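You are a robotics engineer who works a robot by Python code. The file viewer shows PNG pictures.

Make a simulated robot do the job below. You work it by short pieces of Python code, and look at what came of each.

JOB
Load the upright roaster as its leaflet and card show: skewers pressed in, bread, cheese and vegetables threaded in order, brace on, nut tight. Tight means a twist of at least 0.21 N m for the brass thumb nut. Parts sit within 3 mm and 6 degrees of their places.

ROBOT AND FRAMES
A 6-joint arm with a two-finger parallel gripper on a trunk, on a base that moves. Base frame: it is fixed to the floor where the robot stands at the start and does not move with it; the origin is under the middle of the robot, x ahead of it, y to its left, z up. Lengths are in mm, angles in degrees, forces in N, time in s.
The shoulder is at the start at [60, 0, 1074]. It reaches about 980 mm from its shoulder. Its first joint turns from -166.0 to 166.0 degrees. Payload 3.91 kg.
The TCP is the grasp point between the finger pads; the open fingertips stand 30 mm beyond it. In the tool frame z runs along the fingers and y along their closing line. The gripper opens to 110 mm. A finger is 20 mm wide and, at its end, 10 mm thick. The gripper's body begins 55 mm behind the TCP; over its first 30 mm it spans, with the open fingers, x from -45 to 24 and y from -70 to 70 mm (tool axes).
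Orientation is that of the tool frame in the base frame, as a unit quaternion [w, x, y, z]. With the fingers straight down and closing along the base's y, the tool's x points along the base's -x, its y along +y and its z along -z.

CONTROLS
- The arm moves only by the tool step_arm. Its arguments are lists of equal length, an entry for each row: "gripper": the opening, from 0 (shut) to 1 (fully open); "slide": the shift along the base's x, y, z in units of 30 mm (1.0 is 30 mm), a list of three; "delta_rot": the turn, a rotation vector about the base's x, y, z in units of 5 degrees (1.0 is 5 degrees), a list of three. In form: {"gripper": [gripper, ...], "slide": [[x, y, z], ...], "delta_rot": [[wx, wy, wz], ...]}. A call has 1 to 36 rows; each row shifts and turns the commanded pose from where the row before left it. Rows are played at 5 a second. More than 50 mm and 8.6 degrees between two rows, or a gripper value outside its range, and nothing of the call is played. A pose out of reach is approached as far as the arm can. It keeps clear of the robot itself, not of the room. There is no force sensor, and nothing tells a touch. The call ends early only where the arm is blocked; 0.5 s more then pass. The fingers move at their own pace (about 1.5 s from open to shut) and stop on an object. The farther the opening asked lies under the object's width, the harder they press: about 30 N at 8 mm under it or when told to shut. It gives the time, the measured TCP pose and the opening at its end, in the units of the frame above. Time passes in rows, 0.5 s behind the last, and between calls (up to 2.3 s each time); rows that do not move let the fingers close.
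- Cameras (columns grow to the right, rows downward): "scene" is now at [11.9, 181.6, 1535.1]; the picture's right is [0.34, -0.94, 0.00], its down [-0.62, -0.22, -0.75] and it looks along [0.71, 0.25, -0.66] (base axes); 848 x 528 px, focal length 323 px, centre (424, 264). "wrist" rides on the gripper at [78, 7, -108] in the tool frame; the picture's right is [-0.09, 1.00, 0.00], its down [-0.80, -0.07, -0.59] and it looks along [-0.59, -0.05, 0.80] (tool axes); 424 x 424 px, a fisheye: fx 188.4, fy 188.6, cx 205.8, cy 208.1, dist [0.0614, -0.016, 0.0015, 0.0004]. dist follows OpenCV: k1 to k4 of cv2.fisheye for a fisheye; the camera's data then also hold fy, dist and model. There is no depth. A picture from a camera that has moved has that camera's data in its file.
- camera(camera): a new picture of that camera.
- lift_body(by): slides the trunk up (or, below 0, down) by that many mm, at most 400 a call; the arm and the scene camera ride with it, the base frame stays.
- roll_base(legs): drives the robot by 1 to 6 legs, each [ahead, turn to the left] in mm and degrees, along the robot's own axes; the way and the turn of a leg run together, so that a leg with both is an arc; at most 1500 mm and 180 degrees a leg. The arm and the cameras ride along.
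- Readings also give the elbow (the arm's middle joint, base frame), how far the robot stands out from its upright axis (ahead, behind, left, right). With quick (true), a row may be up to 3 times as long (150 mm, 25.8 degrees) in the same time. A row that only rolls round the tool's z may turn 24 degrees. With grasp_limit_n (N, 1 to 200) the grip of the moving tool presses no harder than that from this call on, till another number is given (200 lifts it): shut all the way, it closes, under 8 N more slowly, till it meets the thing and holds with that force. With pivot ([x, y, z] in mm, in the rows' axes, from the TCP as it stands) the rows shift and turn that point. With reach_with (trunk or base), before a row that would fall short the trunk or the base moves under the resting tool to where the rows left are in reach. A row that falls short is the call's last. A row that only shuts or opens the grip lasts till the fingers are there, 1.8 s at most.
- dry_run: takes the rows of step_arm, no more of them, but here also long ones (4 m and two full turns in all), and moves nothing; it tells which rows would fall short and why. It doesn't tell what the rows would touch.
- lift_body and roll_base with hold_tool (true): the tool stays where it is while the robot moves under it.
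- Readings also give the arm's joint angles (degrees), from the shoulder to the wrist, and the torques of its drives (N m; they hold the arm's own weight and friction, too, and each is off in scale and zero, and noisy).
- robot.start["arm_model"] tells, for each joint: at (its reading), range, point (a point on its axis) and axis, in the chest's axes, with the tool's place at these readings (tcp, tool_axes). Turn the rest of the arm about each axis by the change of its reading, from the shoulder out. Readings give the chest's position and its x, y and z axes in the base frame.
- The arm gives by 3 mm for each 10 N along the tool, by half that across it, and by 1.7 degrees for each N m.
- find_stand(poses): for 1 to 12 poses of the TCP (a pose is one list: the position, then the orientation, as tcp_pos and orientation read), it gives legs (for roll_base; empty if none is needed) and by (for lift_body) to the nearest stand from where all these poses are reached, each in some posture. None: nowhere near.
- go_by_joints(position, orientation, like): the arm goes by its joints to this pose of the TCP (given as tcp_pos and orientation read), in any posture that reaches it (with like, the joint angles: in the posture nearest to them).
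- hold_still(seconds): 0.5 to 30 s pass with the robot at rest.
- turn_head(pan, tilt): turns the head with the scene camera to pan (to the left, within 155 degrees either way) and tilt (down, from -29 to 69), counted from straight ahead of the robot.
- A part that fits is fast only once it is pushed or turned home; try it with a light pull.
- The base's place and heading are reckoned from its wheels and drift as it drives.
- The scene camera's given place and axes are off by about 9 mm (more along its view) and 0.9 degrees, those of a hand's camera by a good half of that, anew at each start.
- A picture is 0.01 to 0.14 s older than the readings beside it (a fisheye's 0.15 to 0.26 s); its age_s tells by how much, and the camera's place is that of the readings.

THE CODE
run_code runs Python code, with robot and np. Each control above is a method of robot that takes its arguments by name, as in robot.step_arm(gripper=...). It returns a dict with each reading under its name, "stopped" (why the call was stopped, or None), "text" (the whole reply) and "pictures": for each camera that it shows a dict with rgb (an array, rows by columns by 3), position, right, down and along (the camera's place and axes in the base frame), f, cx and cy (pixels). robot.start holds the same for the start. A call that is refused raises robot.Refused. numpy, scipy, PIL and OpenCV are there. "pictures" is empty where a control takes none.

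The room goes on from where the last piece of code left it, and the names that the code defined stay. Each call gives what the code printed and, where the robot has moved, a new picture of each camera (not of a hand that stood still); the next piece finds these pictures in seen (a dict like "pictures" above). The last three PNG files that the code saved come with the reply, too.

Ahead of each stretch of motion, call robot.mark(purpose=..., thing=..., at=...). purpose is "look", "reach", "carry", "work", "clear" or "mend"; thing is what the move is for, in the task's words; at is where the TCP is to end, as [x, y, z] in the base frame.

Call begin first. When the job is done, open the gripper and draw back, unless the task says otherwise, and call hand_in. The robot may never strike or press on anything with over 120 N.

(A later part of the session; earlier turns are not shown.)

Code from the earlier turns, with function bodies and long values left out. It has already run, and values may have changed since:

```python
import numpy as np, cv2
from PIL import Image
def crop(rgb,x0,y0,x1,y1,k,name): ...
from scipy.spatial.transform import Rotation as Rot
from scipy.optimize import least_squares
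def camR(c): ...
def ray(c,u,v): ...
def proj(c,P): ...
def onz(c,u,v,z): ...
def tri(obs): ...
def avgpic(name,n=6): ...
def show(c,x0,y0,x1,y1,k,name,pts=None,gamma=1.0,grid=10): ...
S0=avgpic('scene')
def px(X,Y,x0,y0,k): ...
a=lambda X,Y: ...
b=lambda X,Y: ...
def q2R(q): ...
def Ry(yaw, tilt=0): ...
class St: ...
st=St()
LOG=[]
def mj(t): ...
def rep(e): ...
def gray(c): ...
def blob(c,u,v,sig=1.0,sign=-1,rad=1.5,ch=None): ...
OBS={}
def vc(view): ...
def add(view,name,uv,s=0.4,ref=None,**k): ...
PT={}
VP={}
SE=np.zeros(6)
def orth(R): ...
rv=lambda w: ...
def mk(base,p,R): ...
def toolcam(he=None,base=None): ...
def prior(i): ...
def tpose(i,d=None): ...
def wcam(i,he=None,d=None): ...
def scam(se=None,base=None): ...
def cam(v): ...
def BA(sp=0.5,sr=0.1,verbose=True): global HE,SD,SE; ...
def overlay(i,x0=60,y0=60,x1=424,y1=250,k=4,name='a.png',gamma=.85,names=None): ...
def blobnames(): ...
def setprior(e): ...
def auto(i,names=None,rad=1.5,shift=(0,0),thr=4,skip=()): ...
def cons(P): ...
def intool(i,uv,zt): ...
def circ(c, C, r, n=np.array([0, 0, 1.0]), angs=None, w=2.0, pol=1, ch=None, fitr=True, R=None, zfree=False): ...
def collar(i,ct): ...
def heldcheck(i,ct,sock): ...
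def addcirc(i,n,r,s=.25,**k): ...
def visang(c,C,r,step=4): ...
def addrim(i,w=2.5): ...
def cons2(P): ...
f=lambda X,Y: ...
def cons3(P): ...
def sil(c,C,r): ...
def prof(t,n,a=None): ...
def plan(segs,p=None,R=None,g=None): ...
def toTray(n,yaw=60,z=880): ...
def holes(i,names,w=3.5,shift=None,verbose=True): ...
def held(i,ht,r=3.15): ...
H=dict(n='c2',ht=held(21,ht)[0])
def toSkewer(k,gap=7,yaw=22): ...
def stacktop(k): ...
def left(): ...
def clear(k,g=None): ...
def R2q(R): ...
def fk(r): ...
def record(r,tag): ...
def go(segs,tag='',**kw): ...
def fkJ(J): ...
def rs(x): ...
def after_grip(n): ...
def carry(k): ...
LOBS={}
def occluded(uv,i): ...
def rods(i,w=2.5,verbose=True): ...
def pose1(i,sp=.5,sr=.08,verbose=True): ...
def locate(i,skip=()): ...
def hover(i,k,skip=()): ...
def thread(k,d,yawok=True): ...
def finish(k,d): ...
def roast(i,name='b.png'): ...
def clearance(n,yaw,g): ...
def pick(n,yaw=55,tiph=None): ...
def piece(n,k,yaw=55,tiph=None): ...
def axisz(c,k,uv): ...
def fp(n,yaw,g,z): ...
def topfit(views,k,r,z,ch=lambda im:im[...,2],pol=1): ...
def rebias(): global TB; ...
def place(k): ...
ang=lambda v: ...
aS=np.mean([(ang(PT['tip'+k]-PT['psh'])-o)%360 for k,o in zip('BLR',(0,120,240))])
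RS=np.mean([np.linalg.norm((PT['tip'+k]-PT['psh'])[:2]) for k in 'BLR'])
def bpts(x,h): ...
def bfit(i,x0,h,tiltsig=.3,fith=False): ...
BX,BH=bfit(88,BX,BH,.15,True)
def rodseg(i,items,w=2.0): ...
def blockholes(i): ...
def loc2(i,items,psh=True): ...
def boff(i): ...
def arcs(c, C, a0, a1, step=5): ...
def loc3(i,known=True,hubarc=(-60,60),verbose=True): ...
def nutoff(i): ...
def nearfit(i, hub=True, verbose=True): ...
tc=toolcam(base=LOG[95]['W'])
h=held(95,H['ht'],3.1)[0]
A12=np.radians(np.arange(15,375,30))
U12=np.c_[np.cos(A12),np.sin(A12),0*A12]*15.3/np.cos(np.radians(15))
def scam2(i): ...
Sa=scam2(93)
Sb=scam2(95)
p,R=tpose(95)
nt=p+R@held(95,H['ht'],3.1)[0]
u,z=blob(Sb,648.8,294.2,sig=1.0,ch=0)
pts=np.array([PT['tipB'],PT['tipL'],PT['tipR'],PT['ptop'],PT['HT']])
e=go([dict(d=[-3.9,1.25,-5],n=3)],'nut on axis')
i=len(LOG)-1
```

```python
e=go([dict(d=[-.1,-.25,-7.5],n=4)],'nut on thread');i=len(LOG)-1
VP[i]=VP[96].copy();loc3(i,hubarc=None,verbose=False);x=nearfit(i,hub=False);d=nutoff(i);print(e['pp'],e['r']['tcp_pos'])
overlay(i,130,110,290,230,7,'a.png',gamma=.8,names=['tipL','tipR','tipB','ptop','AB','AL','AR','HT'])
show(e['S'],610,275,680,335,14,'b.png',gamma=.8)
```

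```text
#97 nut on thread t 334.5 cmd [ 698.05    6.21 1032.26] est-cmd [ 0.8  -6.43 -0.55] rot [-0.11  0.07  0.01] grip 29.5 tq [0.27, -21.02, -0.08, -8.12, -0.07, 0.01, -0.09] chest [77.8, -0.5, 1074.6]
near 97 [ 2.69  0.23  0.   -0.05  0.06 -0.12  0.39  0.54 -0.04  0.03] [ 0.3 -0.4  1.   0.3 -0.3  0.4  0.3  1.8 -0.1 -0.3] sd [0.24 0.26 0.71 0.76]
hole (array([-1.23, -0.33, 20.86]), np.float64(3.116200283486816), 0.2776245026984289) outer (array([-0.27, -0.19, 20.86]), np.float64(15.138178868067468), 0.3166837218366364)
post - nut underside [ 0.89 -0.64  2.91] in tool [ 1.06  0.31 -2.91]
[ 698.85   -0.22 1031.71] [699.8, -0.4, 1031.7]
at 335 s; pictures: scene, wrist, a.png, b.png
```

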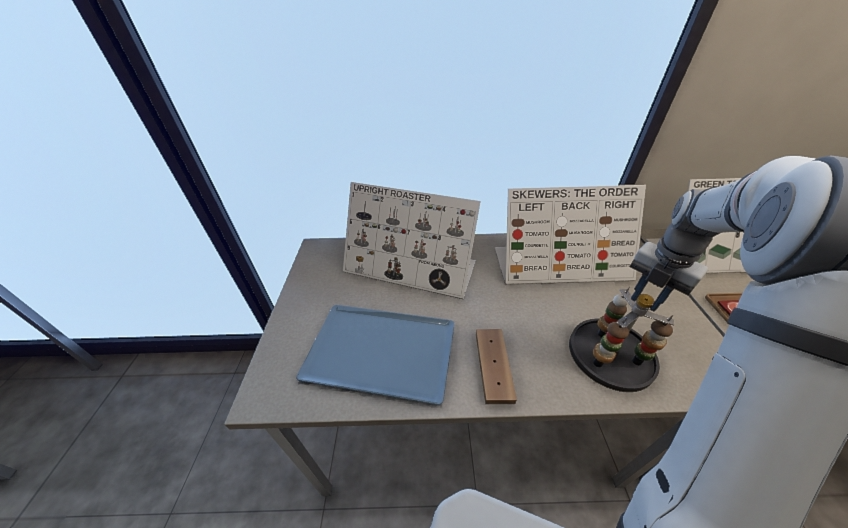

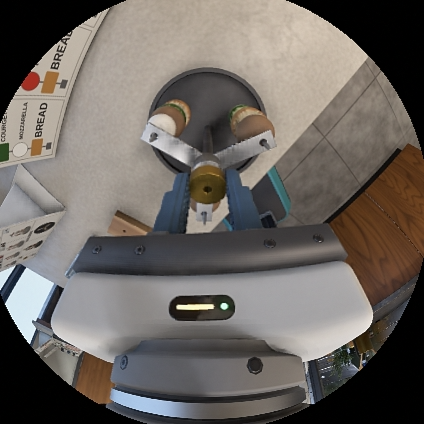

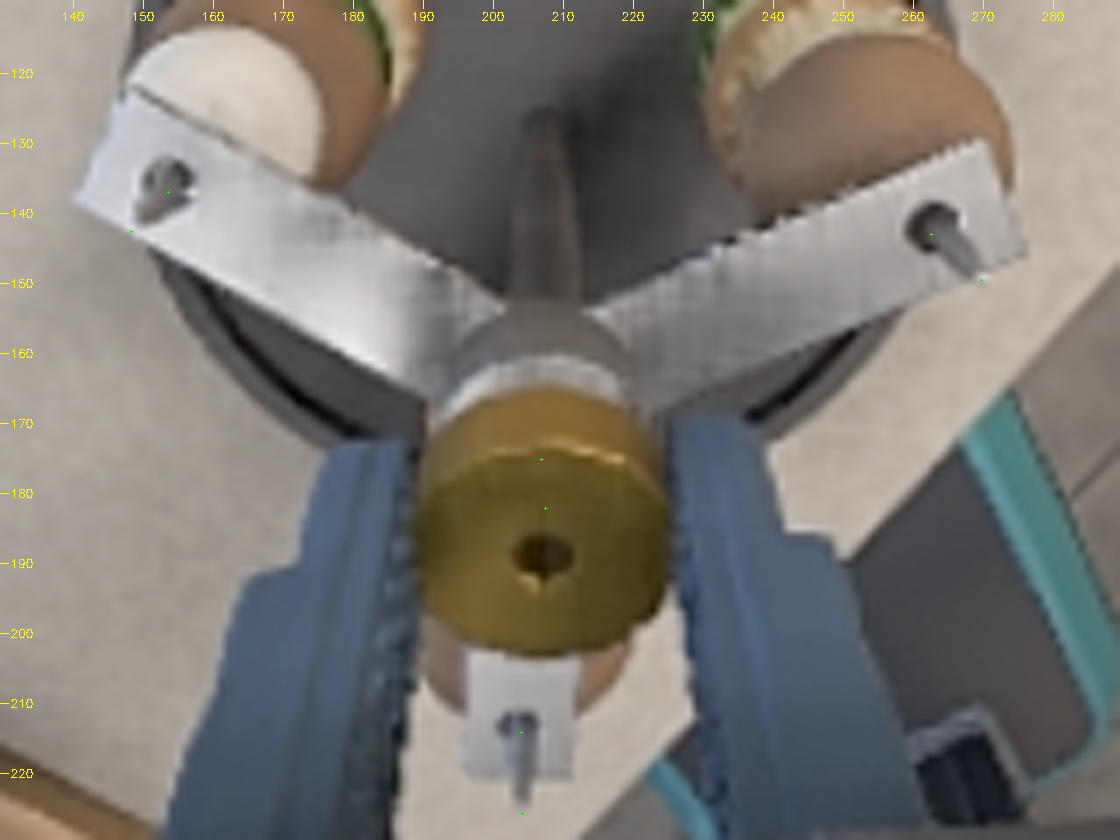

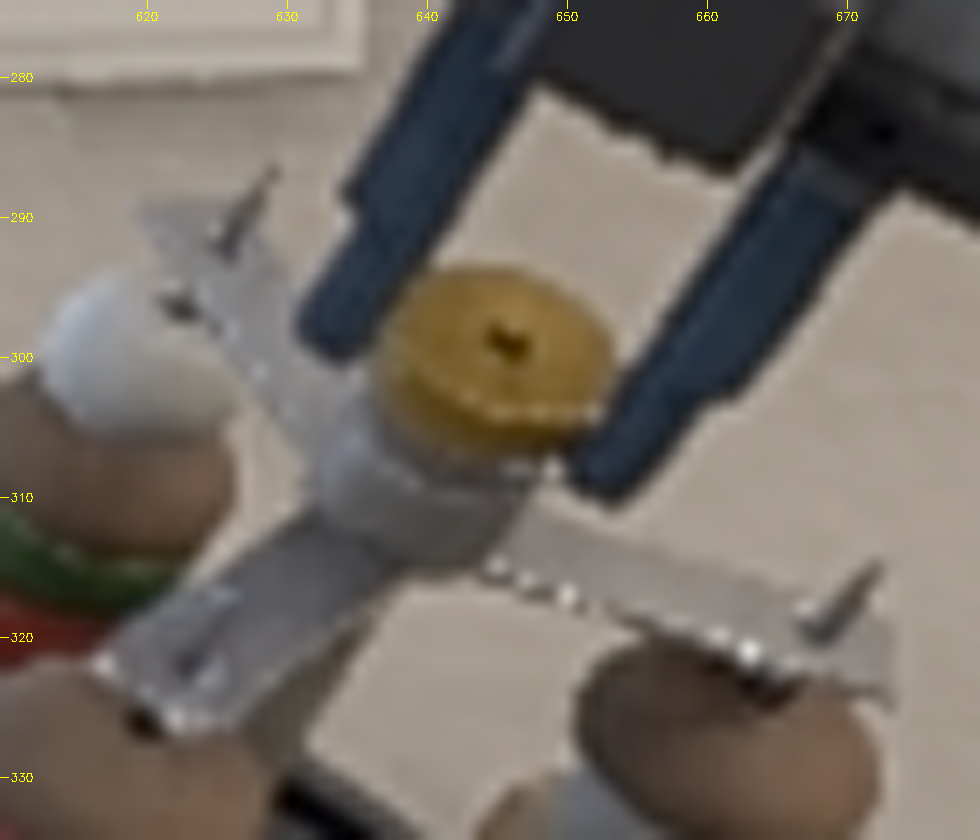

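```python
ims=[]
for j in (94,96,97):
    W=LOG[j]['W'] if j<97 else avgpic('wrist',12)
    im=W['rgb'][155:212,182:233];im=(255*(im/255.)**.7).astype(np.uint8)
    ims.append(cv2.resize(im,None,fx=12,fy=12,interpolation=cv2.INTER_CUBIC))
LOG[97]['W']=W
Image.fromarray(np.hstack(ims)).save('a.png')
```

```text
at 335 s; pictures: a.png
```

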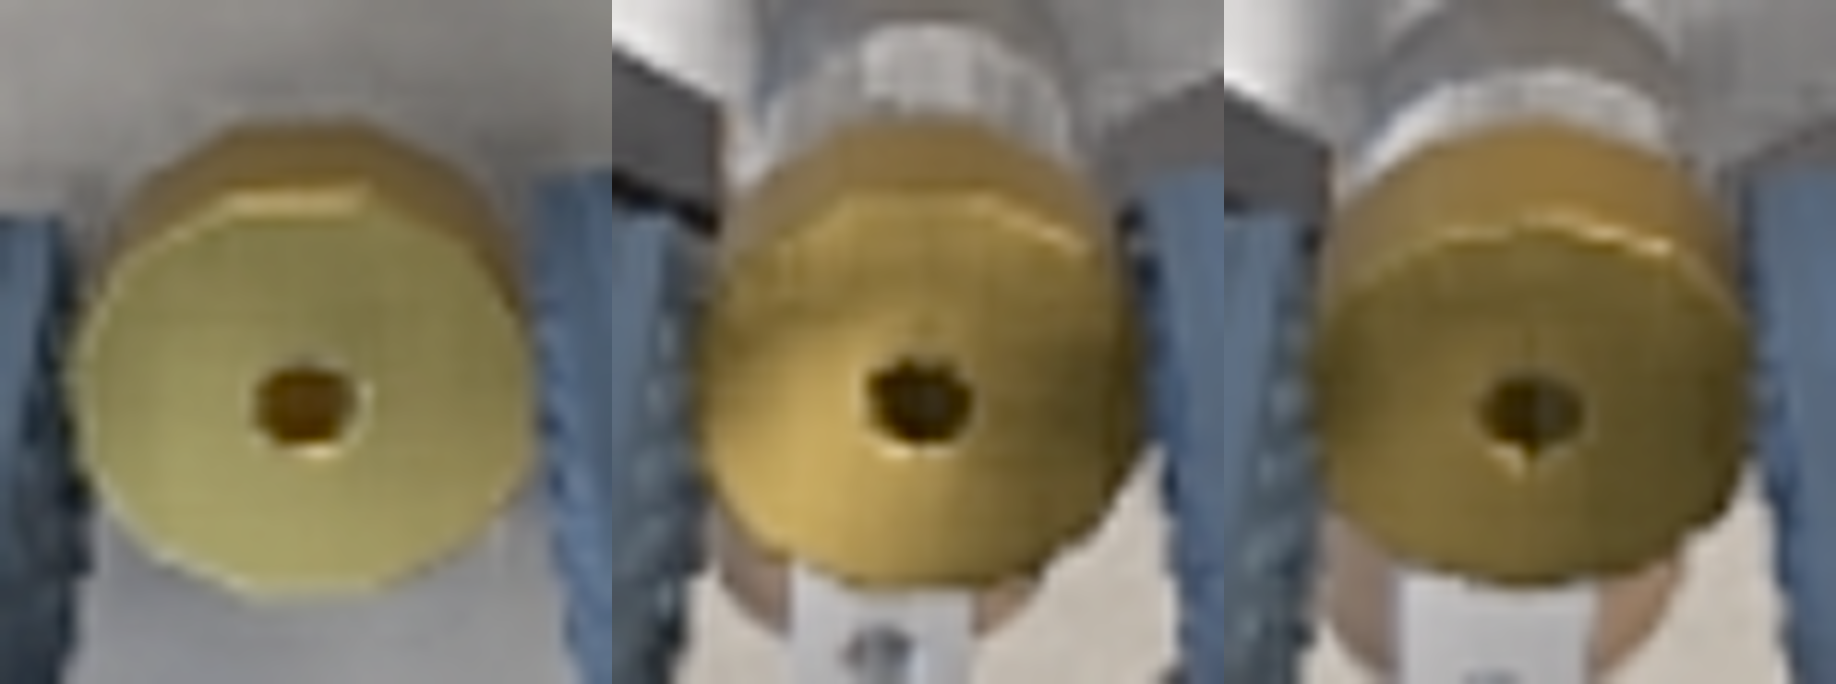

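```python
tc=toolcam()
def nutrows(x,z,th,r,h):
    Q=rv([0,th,0]);C=np.array([x,-.3,z]);M=np.array([[r,0,h],[r,0,0],[0,0,0],[-r,0,0]]);return proj(tc,C+M@Q.T)[:,1]
row=lambda Y:155+(np.array(Y,float)+.5)/12-.5
o1=row([121,189,405,596]);o2=row([116,218,412,586])
s=least_squares(lambda v:nutrows(v[0],20.86,0,v[1],v[2])-o1,[0,15,12]);print(s.x,s.fun);ap,hh=s.x[1:]
s=least_squares(lambda v:np.r_[(nutrows(v[0],v[1],v[2],ap/np.cos(np.radians(18)),hh)-o2)/.3,(v[1]-21)/1.5],[0,21,5]);print(s.x,s.fun)
Q=rv([0,s.x[2],0]);top=np.array([s.x[0],-.3,s.x[1]]);bot=top+Q@[0,0,hh];print('axis',Q[:,2],'top',top,'bottom',bot)
p,R=tpose(97);print('post top in tool',R.T@(PT['ptop']-p))
for j in (95,96,97): print(LOG[j]['r']['joint torques'])
```

```text
[-0.57 15.61 10.71] [ 0.    0.04 -0.08  0.04]
[-1.36 20.86 11.39] [ 0.18 -0.42  0.63 -0.4  -0.09]
axis [0.2  0.   0.98] top [-1.36 -0.3  20.86] bottom [ 0.76 -0.3  31.36]
post top in tool [-0.18 -0.02 29.96]
[0.15, -21.22, 0.08, -8.18, -0.07, 0.02, -0.07]
[0.25, -21.36, -0.06, -7.99, -0.06, -0.03, -0.12]
[0.27, -21.02, -0.08, -8.12, -0.07, 0.01, -0.09]
at 335 s; pictures: none, as the robot has not moved
```

```python
AX=np.array([-1.6,-.27,0])
def arcmove(Rn,piv,n,dz=0,g=None,a=None,rotvec=None):
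    # rows that turn about a point riding with the tool (true tool frame)
    Pw=st.p+st.R@piv;w=Rot.from_matrix(Rn@st.R.T).as_rotvec() if rotvec is None else np.radians(rotvec)
    P=[st.p];Rs=[st.R];G=[]
    for k in range(1,n+1):
        u=prof(k,n,a);Q=Rot.from_rotvec(u*w).as_matrix()@st.R;Rs.append(Q);P.append(Pw+[0,0,dz*u]-Q@piv);G.append((st.g if g is None else g)/110)
    return P,Rs,G
def play(P,Rs,G,tag,**kw):
    T=len(G)
    rows=dict(gripper=[float(g) for g in G],slide=[list(map(float,(P[i+1]-P[i])/30)) for i in range(T)],delta_rot=[list(map(float,np.degrees(Rot.from_matrix(Rs[i+1]@Rs[i].T).as_rotvec())/5)) for i in range(T)])
    t=robot.dry_run(**rows)['text'];assert t.startswith('every row'),t
    r=robot.step_arm(**rows,**kw);st.p,st.R,st.g=P[-1].copy(),Rs[-1].copy(),G[-1]*110
    e=record(r,tag)
    print('#%d'%(len(LOG)-1),tag,'t',r['time_s'],'cmd',st.p,'est-cmd',e['pp']-st.p,'rot',np.degrees(Rot.from_matrix(e['pR']@st.R.T).as_rotvec()),'grip',r['grip_width'],'tq',r['joint torques'],'J7',r['joint angles'][6],'chest',r['chest position'])
    if r['stopped'] or [k for k in e['r'] if 'reach' in k or 'short' in k or 'block' in k]: print(r['text']);raise RuntimeError('call ended early')
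    return e
def nutzoom(js,name='a.png'):
    ims=[]
    for j in js:
        im=LOG[j]['W']['rgb'][150:212,182:233];im=(255*(im/255.)**.7).astype(np.uint8);ims.append(cv2.resize(im,None,fx=12,fy=12,interpolation=cv2.INTER_CUBIC))
    Image.fromarray(np.hstack(ims)).save(name)
PIV=np.array([.5,-.3,30.7])-AX
robot.mark(purpose='mend',thing='square the brass thumb nut on the post',at=[703,-2,1031])
e=play(*arcmove(st.R@rv([0,-11.2,0]),PIV,5),'square the nut');i=len(LOG)-1
nutzoom([97,98]);show(e['S'],610,275,680,335,14,'b.png',gamma=.8)
```

```text
#98 square the nut t 335.8 cmd [ 703.69    4.15 1032.08] est-cmd [ 0.58 -6.82  0.42] rot [ 0.16 -0.24 -0.04] grip 29.5 tq [0.52, -22.5, -0.02, -8.19, 0.08, 0.32, -0.13] J7 -163.9 chest [77.8, -0.6, 1074.6]
at 336 s; pictures: scene, wrist, a.png, b.png
```

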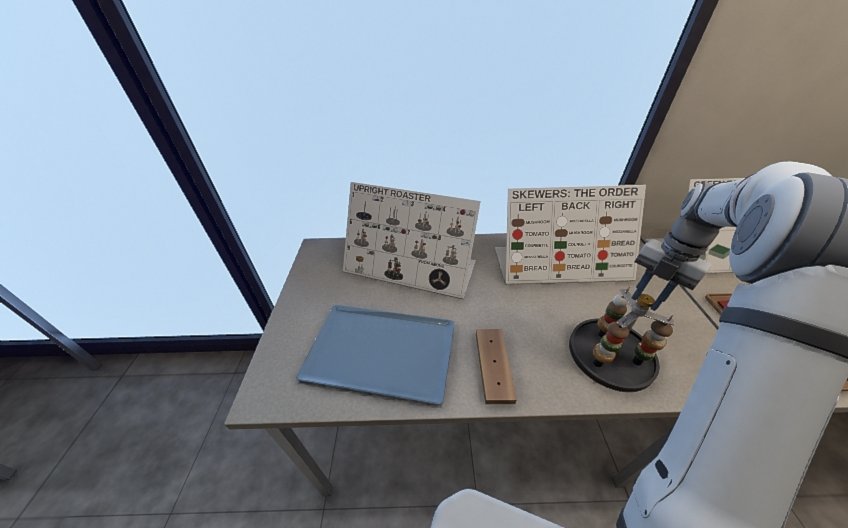

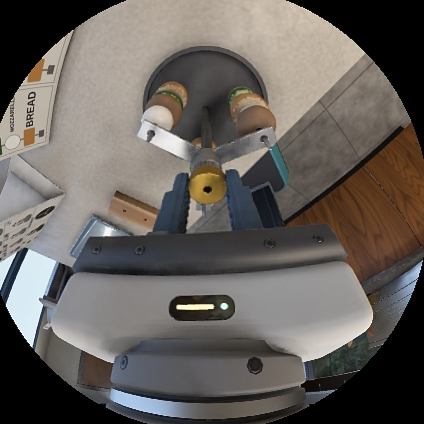

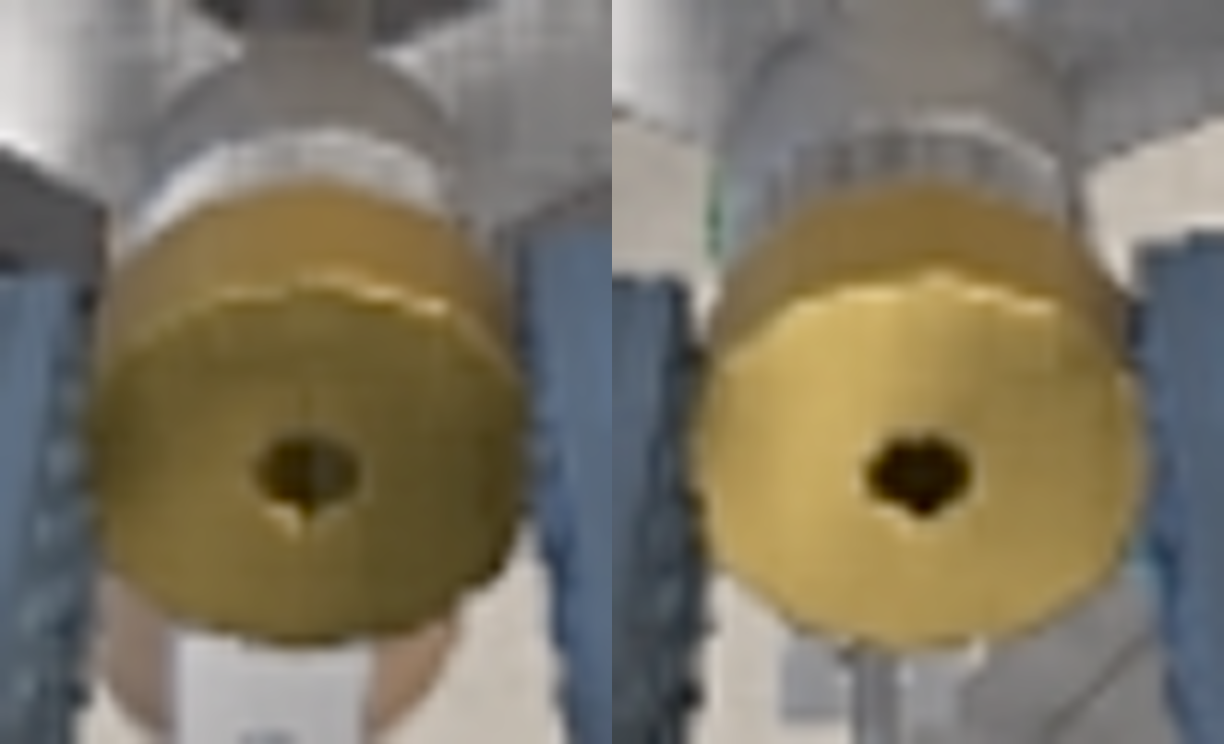

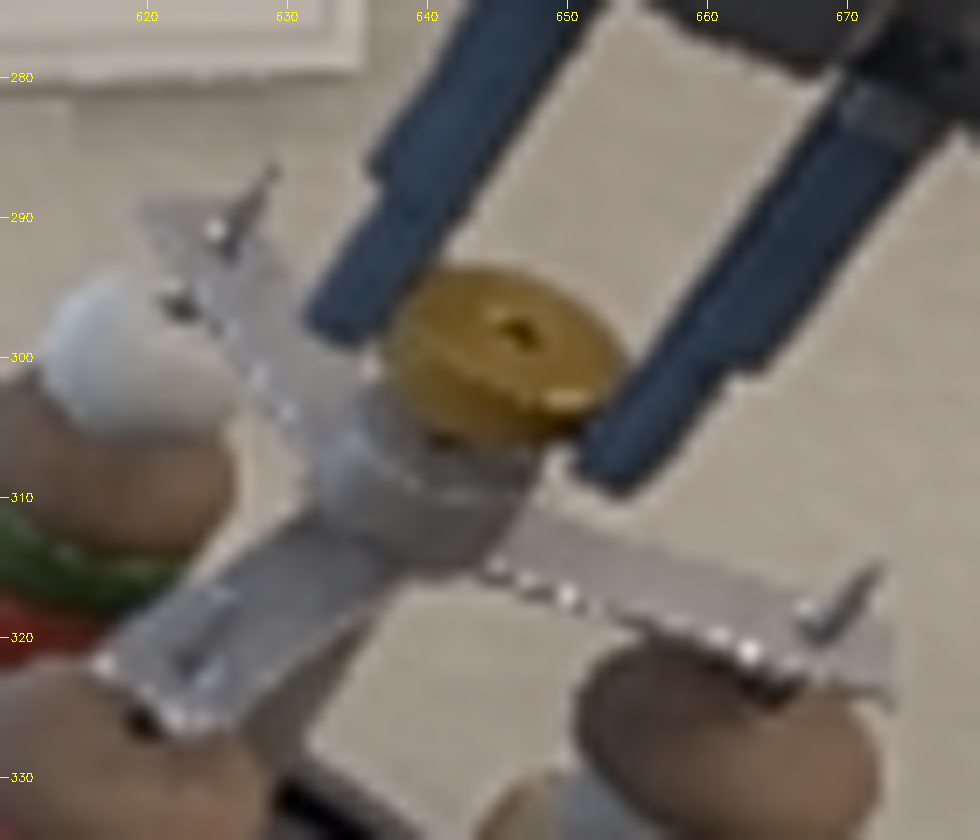

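```python
NUTB=bot.copy();NUTT=top.copy()
def nutworld(i,vp0=None):
    p,R=prior(i);VP[i]=np.r_[-R@AX+Ry(22)@AX+[0,.3,0],0,0,0] if vp0 is None else vp0.copy()
    loc3(i,hubarc=None,verbose=False);x=nearfit(i,hub=False);p,R=tpose(i)
    h=held(i,NUTT,3.1)[0];print('hole in tool',h,'top',p+R@h-PT['ptop'],'bottom',p+R@(h+NUTB-NUTT)-PT['ptop'],'post in tool',R.T@(PT['ptop']-p))
    return p+R@(h+NUTB-NUTT)-PT['ptop']
d=nutworld(98,VP[97])
robot.mark(purpose='work',thing='screw the brass thumb nut on',at=[701,0,1020])
e=go([dict(d=[0,0,-2.5],n=3)],'push nut');i=len(LOG)-1;d=nutworld(i,VP[98])
nutzoom([98,99])
```

```text
near 98 [ 3.35 -0.47  0.01 -0.03  0.   -0.    0.16  0.53 -0.03  0.32] [ 0.3  0.   0.3 -0.   0.7 -0.3  0.6] sd [0.28 0.24 0.71 0.77]
hole in tool [-1.35 -0.33 20.86] top [ 1.45 -0.95 10.53] bottom [ 1.53 -0.94 -0.18] post in tool [-1.   -0.68 31.52]
#99 push nut t 336.7 cmd [ 703.69    4.15 1029.58] est-cmd [-0.03 -6.87  0.1 ] rot [ 0.15 -0.26 -0.04] grip 29.5 tq [0.61, -23.1, 0.0, -7.81, 0.06, 0.22, -0.13] chest [77.7, -0.5, 1074.6]
near 99 [ 3.64 -0.04  0.07 -0.04  0.02 -0.    0.17  0.5  -0.25  0.08] [ 0.  -0.4  0.7  0.1  0.   0.3  0.6 -0.1  0.5] sd [0.25 0.23 0.71 0.75]
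hole in tool [-1.28 -0.34 20.86] top [ 1.2  -0.59  7.77] bottom [ 1.28 -0.58 -2.95] post in tool [-1.1  -0.46 28.74]
at 337 s; pictures: scene, wrist, a.png
```

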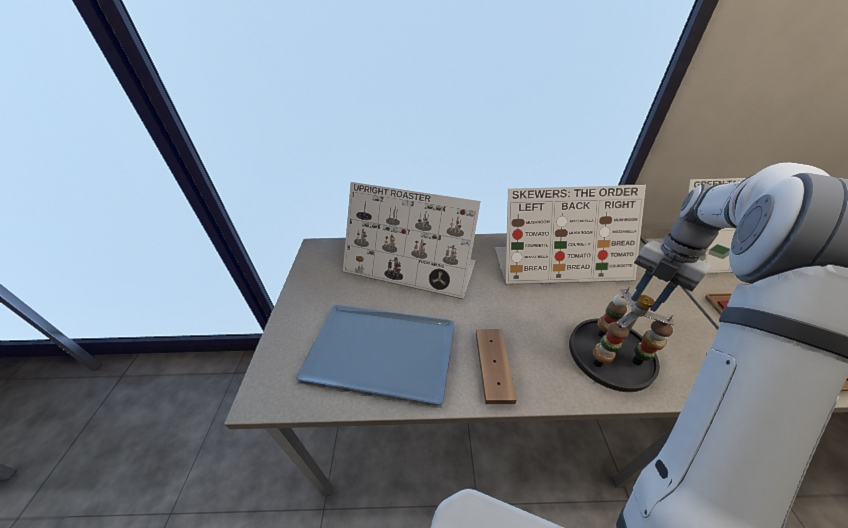

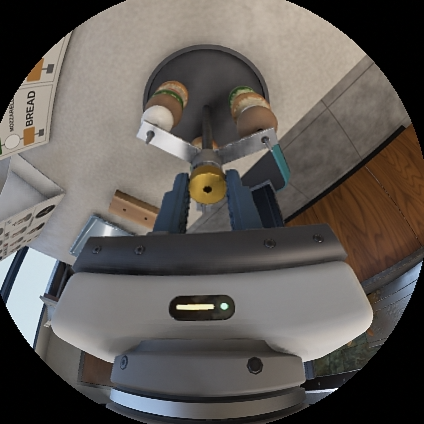

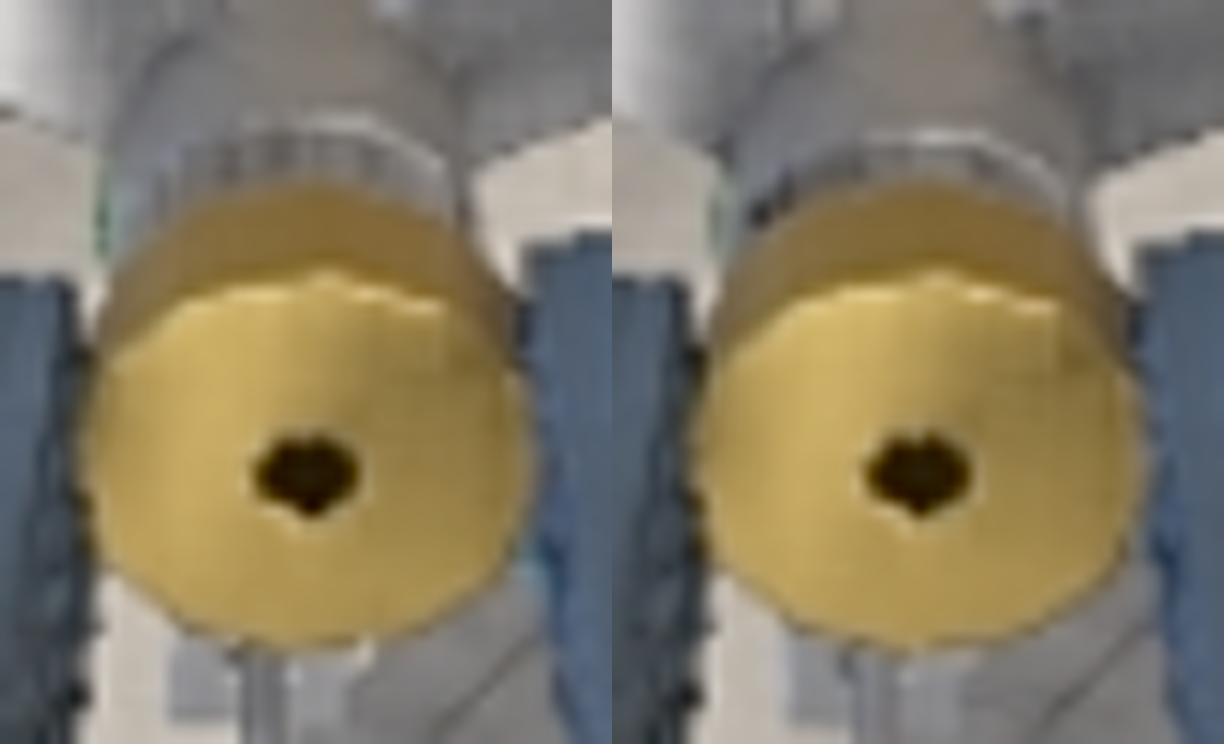

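```python
import inspect
e=LOG[99]
show(e['W'],130,110,290,270,6,'a.png',gamma=.7)
show(e['S'],590,255,700,355,9,'b.png',gamma=.8)
nutzoom([96,97,98,99],'c.png')
print(robot.start['text'][:3000])
```

```text
time_s: 0.0
tcp_pos: [495.3, -51.4, 1093.8]
orientation: [0.0, -0.001, 1.0, 0.0]
grip_width: 110.2
joint angles: [6.7, 9.7, 0.0, 112.0, 0.0, 58.3, -6.7]
joint torques: [0.22, -13.56, 0.07, -7.81, -0.07, 0.06, -0.1]
elbow: [162.7, -9.1, 1464.4]
trunk travel left (down, up): [-499.0, 111.0]
robot x, y, heading: [-5.0, 0.2, -0.0]
stands out: [544.0, 260.0, 269.0, 263.0]
chest position: [0.7, 0.6, 1074.2]
chest axes: [[1.0, 0.0, -0.0001], [0.0, 1.0, 0.0], [0.0001, 0.0, 1.0]]
head pan, tilt: [19.7, 41.2]
at 337 s; pictures: a.png, b.png
```

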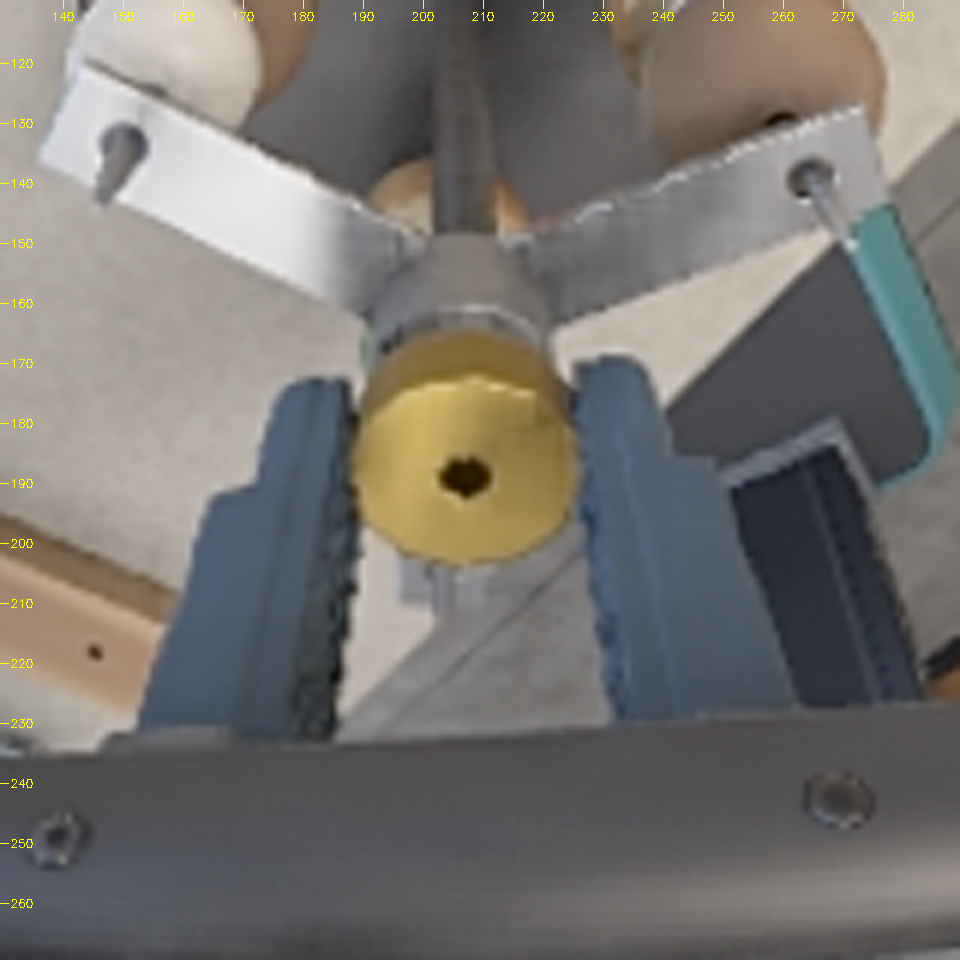

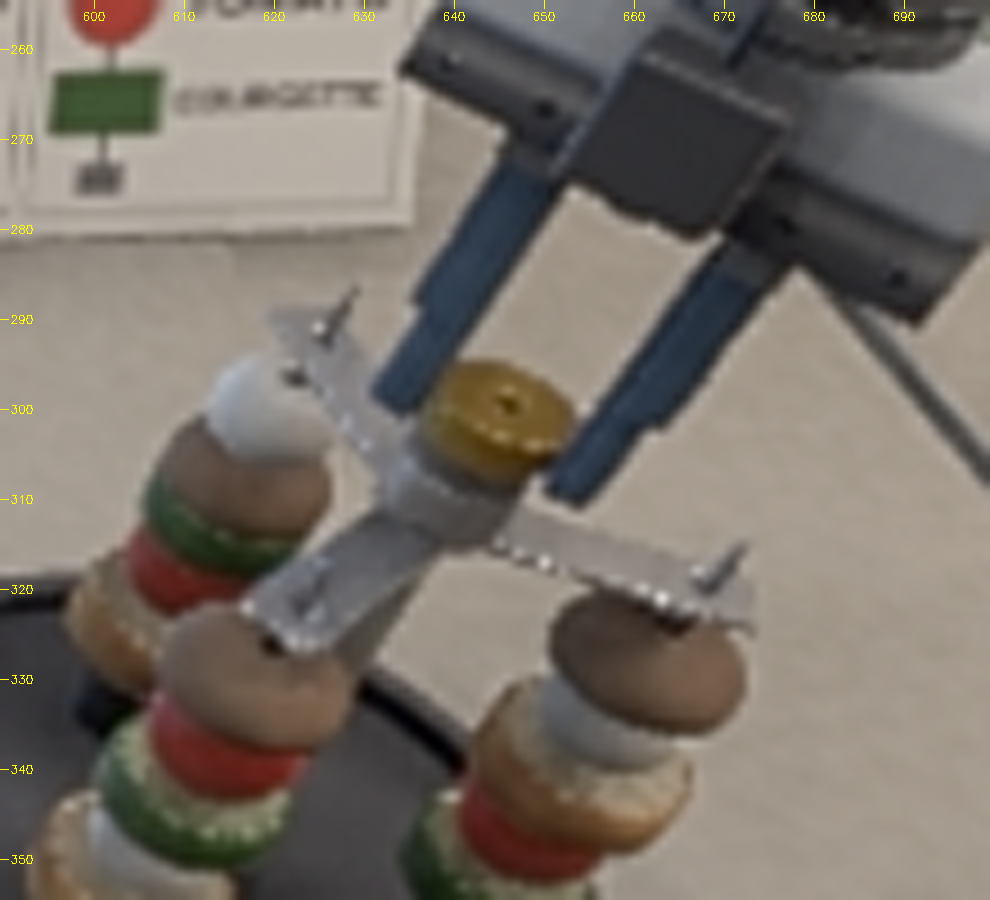

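```python
for i in range(86,100): print(i,LOG[i]['tag'],LOG[i]['cp'],LOG[i]['pp']-LOG[i]['cp'],LOG[i]['r']['grip_width'],LOG[i]['r']['joint torques'])
Image.fromarray(LOG[99]['S']['rgb'].astype(np.uint8)).resize((1696,1056),Image.BICUBIC).save('a.png')
nutzoom([98,99],'b.png')
```

```text
86 clear L [ 649.86   33.73 1046.  ] [-0.23 -4.37 -0.99] 49.9 [0.86, -17.96, -0.03, -7.95, -0.08, 0.18, -0.13]
87 above brace [673.73 206.23 868.  ] [ 0.36 -6.34 -0.56] 40.5 [0.56, -23.39, -0.04, -6.38, -0.08, 0.02, -0.12]
88 grip brace [673.61 206.77 832.52] [ 0.81 -6.01  1.1 ] 27.0 [0.14, -22.06, -0.11, -5.37, -0.13, -0.23, 0.04]
89 brace over post [ 701.75    5.88 1045.76] [-0.73 -6.29  0.97] 27.0 [0.23, -21.65, 0.09, -8.29, -0.13, 0.12, -0.05]
90 brace onto post [ 701.85    6.38 1022.76] [ 0.08 -5.15 -0.05] 27.0 [-0.02, -20.95, -0.06, -8.34, -0.11, -0.02, -0.06]
91 seat brace [ 701.65    6.08 1001.8 ] [ 0.08 -5.67  3.73] 27.0 [-0.07, -17.44, 0.0, -5.37, -0.17, -0.41, -0.06]
92 clear brace [ 701.65    6.08 1052.  ] [ 0.32 -6.55 -1.31] 42.1 [0.48, -20.04, 0.06, -8.14, -0.06, -0.02, -0.12]
93 above nut [253.95 760.67 862.  ] [-0.18 -5.95 -0.3 ] 43.8 [0.29, -30.7, 0.0, -8.11, -0.05, -0.02, -0.1]
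94 grip nut [252.94 760.6  833.06] [-0.31 -6.09  0.06] 30.6 [0.32, -30.24, -0.04, -7.96, -0.08, -0.03, -0.1]
95 nut over post [ 702.05    5.21 1044.76] [ 1.24 -6.57 -0.43] 30.6 [0.15, -21.22, 0.08, -8.18, -0.07, 0.02, -0.07]
96 nut on axis [ 698.15    6.46 1039.76] [ 0.26 -6.66  0.05] 30.6 [0.25, -21.36, -0.06, -7.99, -0.06, -0.03, -0.12]
97 nut on thread [ 698.05    6.21 1032.26] [ 0.8  -6.43 -0.55] 29.5 [0.27, -21.02, -0.08, -8.12, -0.07, 0.01, -0.09]
98 square the nut [ 703.69    4.15 1032.08] [ 0.58 -6.82  0.42] 29.5 [0.52, -22.5, -0.02, -8.19, 0.08, 0.32, -0.13]
99 push nut [ 703.69    4.15 1029.58] [-0.03 -6.87  0.1 ] 29.5 [0.61, -23.1, 0.0, -7.81, 0.06, 0.22, -0.13]
at 337 s; pictures: a.png, b.png
```

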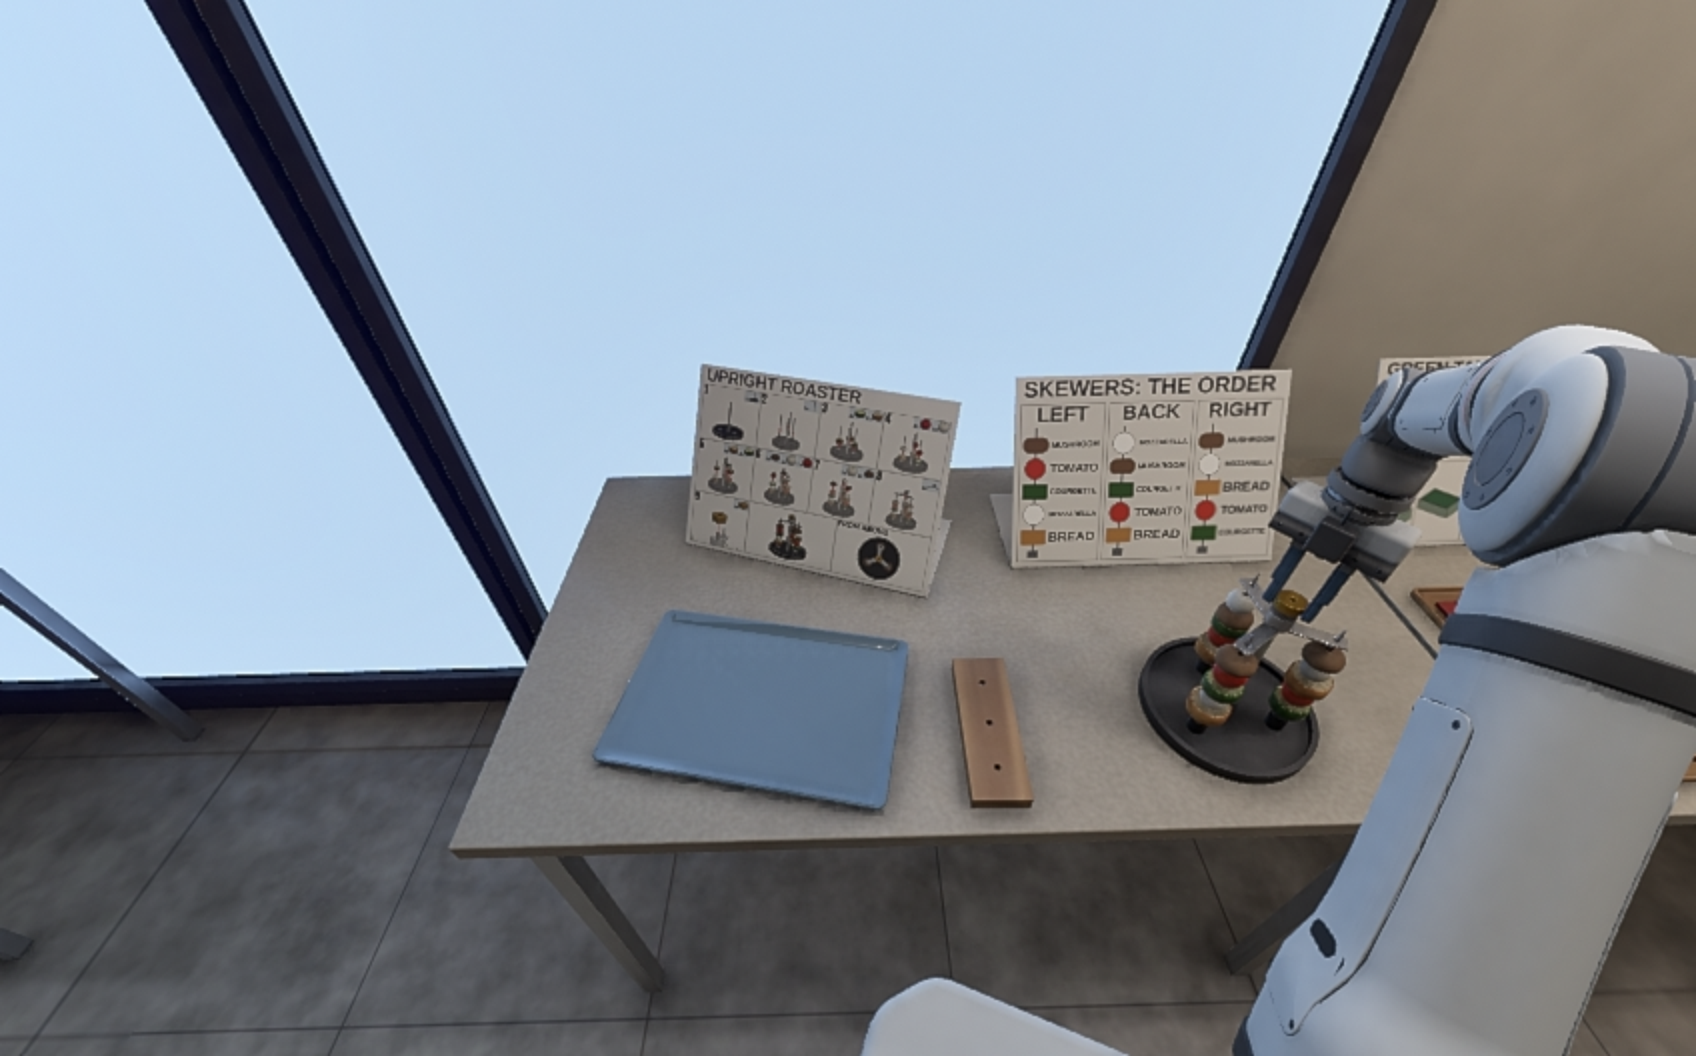

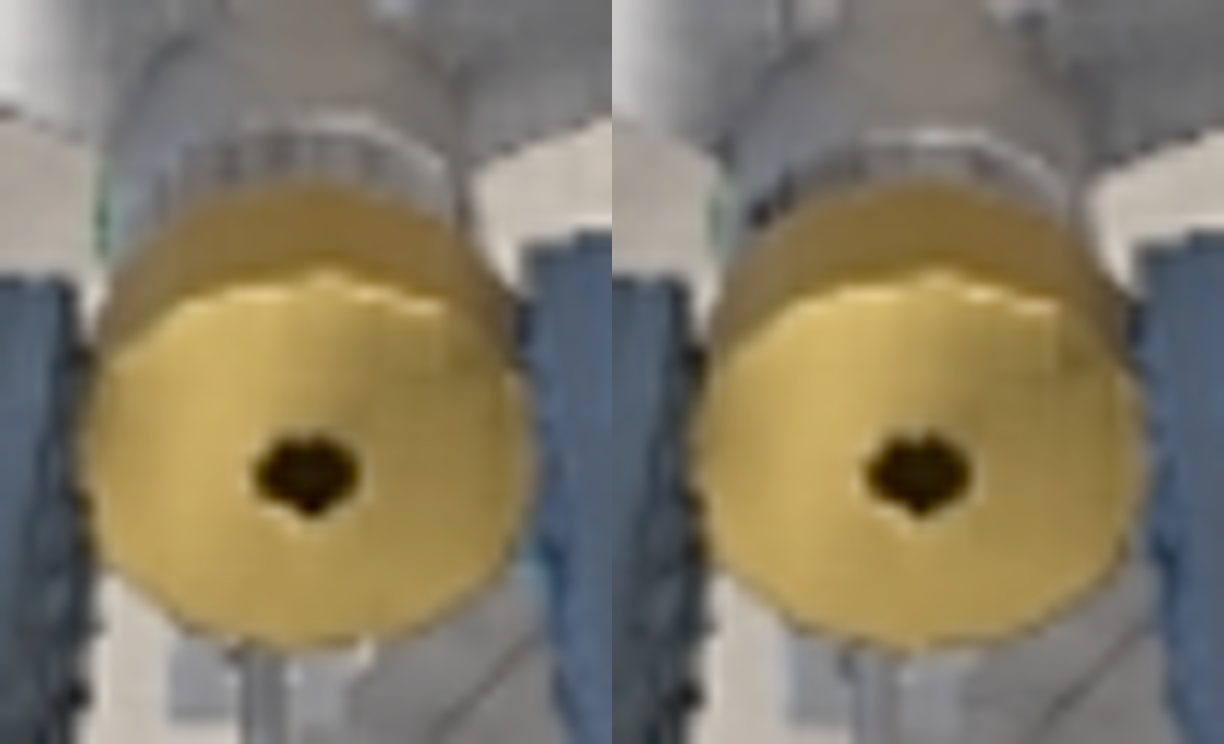

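```python
ims=[]
for j in [92,95,96,97]:
    c=cam(j) if j in VP else LOG[j]['W']
    im=LOG[j]['W']['rgb'][105:215,180:236];im=(255*(im/255.)**.7).astype(np.uint8);ims.append(cv2.resize(im,None,fx=8,fy=8,interpolation=cv2.INTER_CUBIC))
Image.fromarray(np.hstack(ims)).save('a.png')
ims=[]
for j in [92,93,95,97,99]:
    im=LOG[j]['S']['rgb'][280:330,620:665];im=(255*(im/255.)**.7).astype(np.uint8);ims.append(cv2.resize(im,None,fx=8,fy=8,interpolation=cv2.INTER_CUBIC))
Image.fromarray(np.hstack(ims)).save('b.png')
```

```text
at 337 s; pictures: a.png, b.png
```

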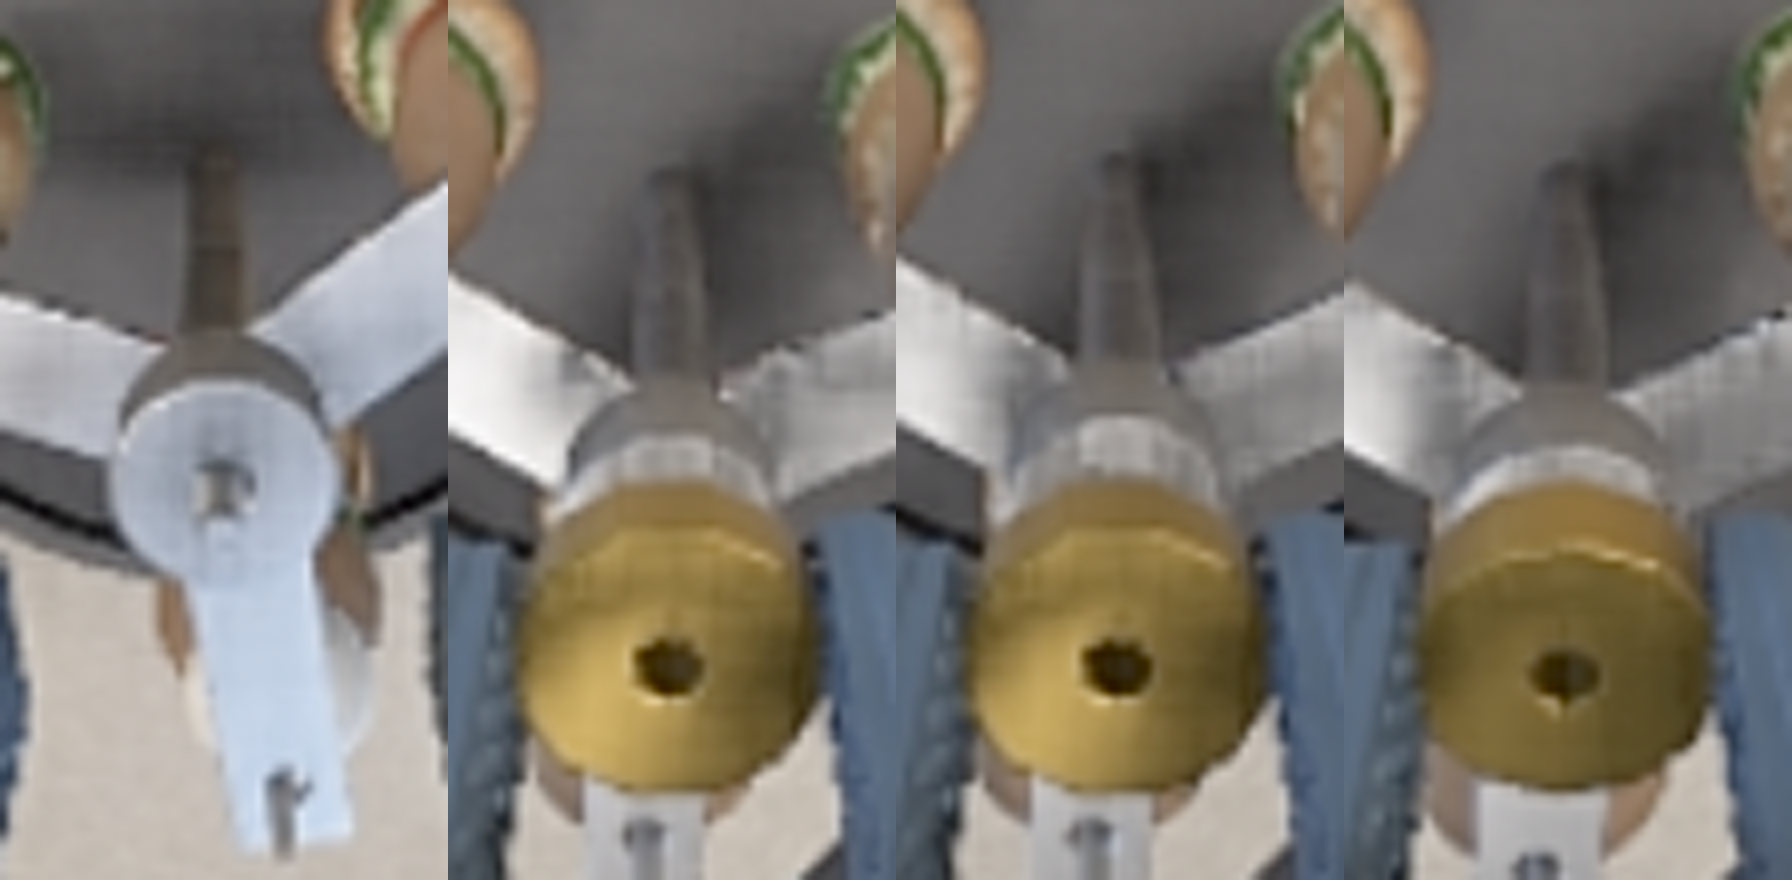

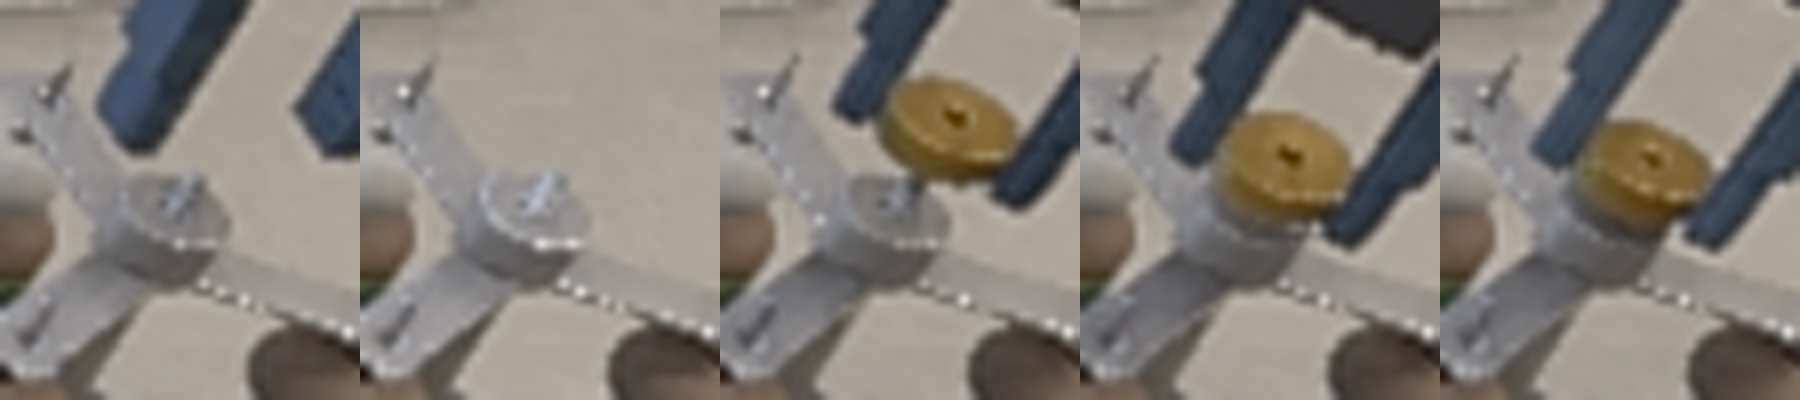

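```python
robot.mark(purpose='work',thing='screw the brass thumb nut on',at=[703.7,-2.7,1027.0])
e=go([dict(d=[0,0,-2.5],n=2)],'nut to thread')
i=len(LOG)-1
print(nutworld(i))
nutzoom([99,i],'a.png')
show(e['S'],610,275,680,335,14,'b.png',gamma=.8)
```

```text
#100 nut to thread t 337.2 cmd [ 703.69    4.15 1027.08] est-cmd [ 0.33 -6.85  1.8 ] rot [ 0.16 -0.3  -0.06] grip 29.5 tq [0.25, -21.7, 0.0, -7.43, 0.0, 0.02, -0.11] chest [77.6, -0.5, 1074.7]
near 100 [ 3.24 -0.3   0.11 -0.    0.04 -0.01  0.35  0.45 -0.41  0.12] [ 0.6  0.   0.   0.4  0.1 -0.1  0.8 -0.   0.2] sd [0.27 0.22 0.72 0.76]
hole in tool [-1.26 -0.36 20.86] top [ 1.19 -0.8   7.  ] bottom [ 1.28 -0.78 -3.72] post in tool [-1.3  -0.67 28.  ]
[ 1.28 -0.78 -3.72]
at 337 s; pictures: scene, wrist, a.png, b.png
```

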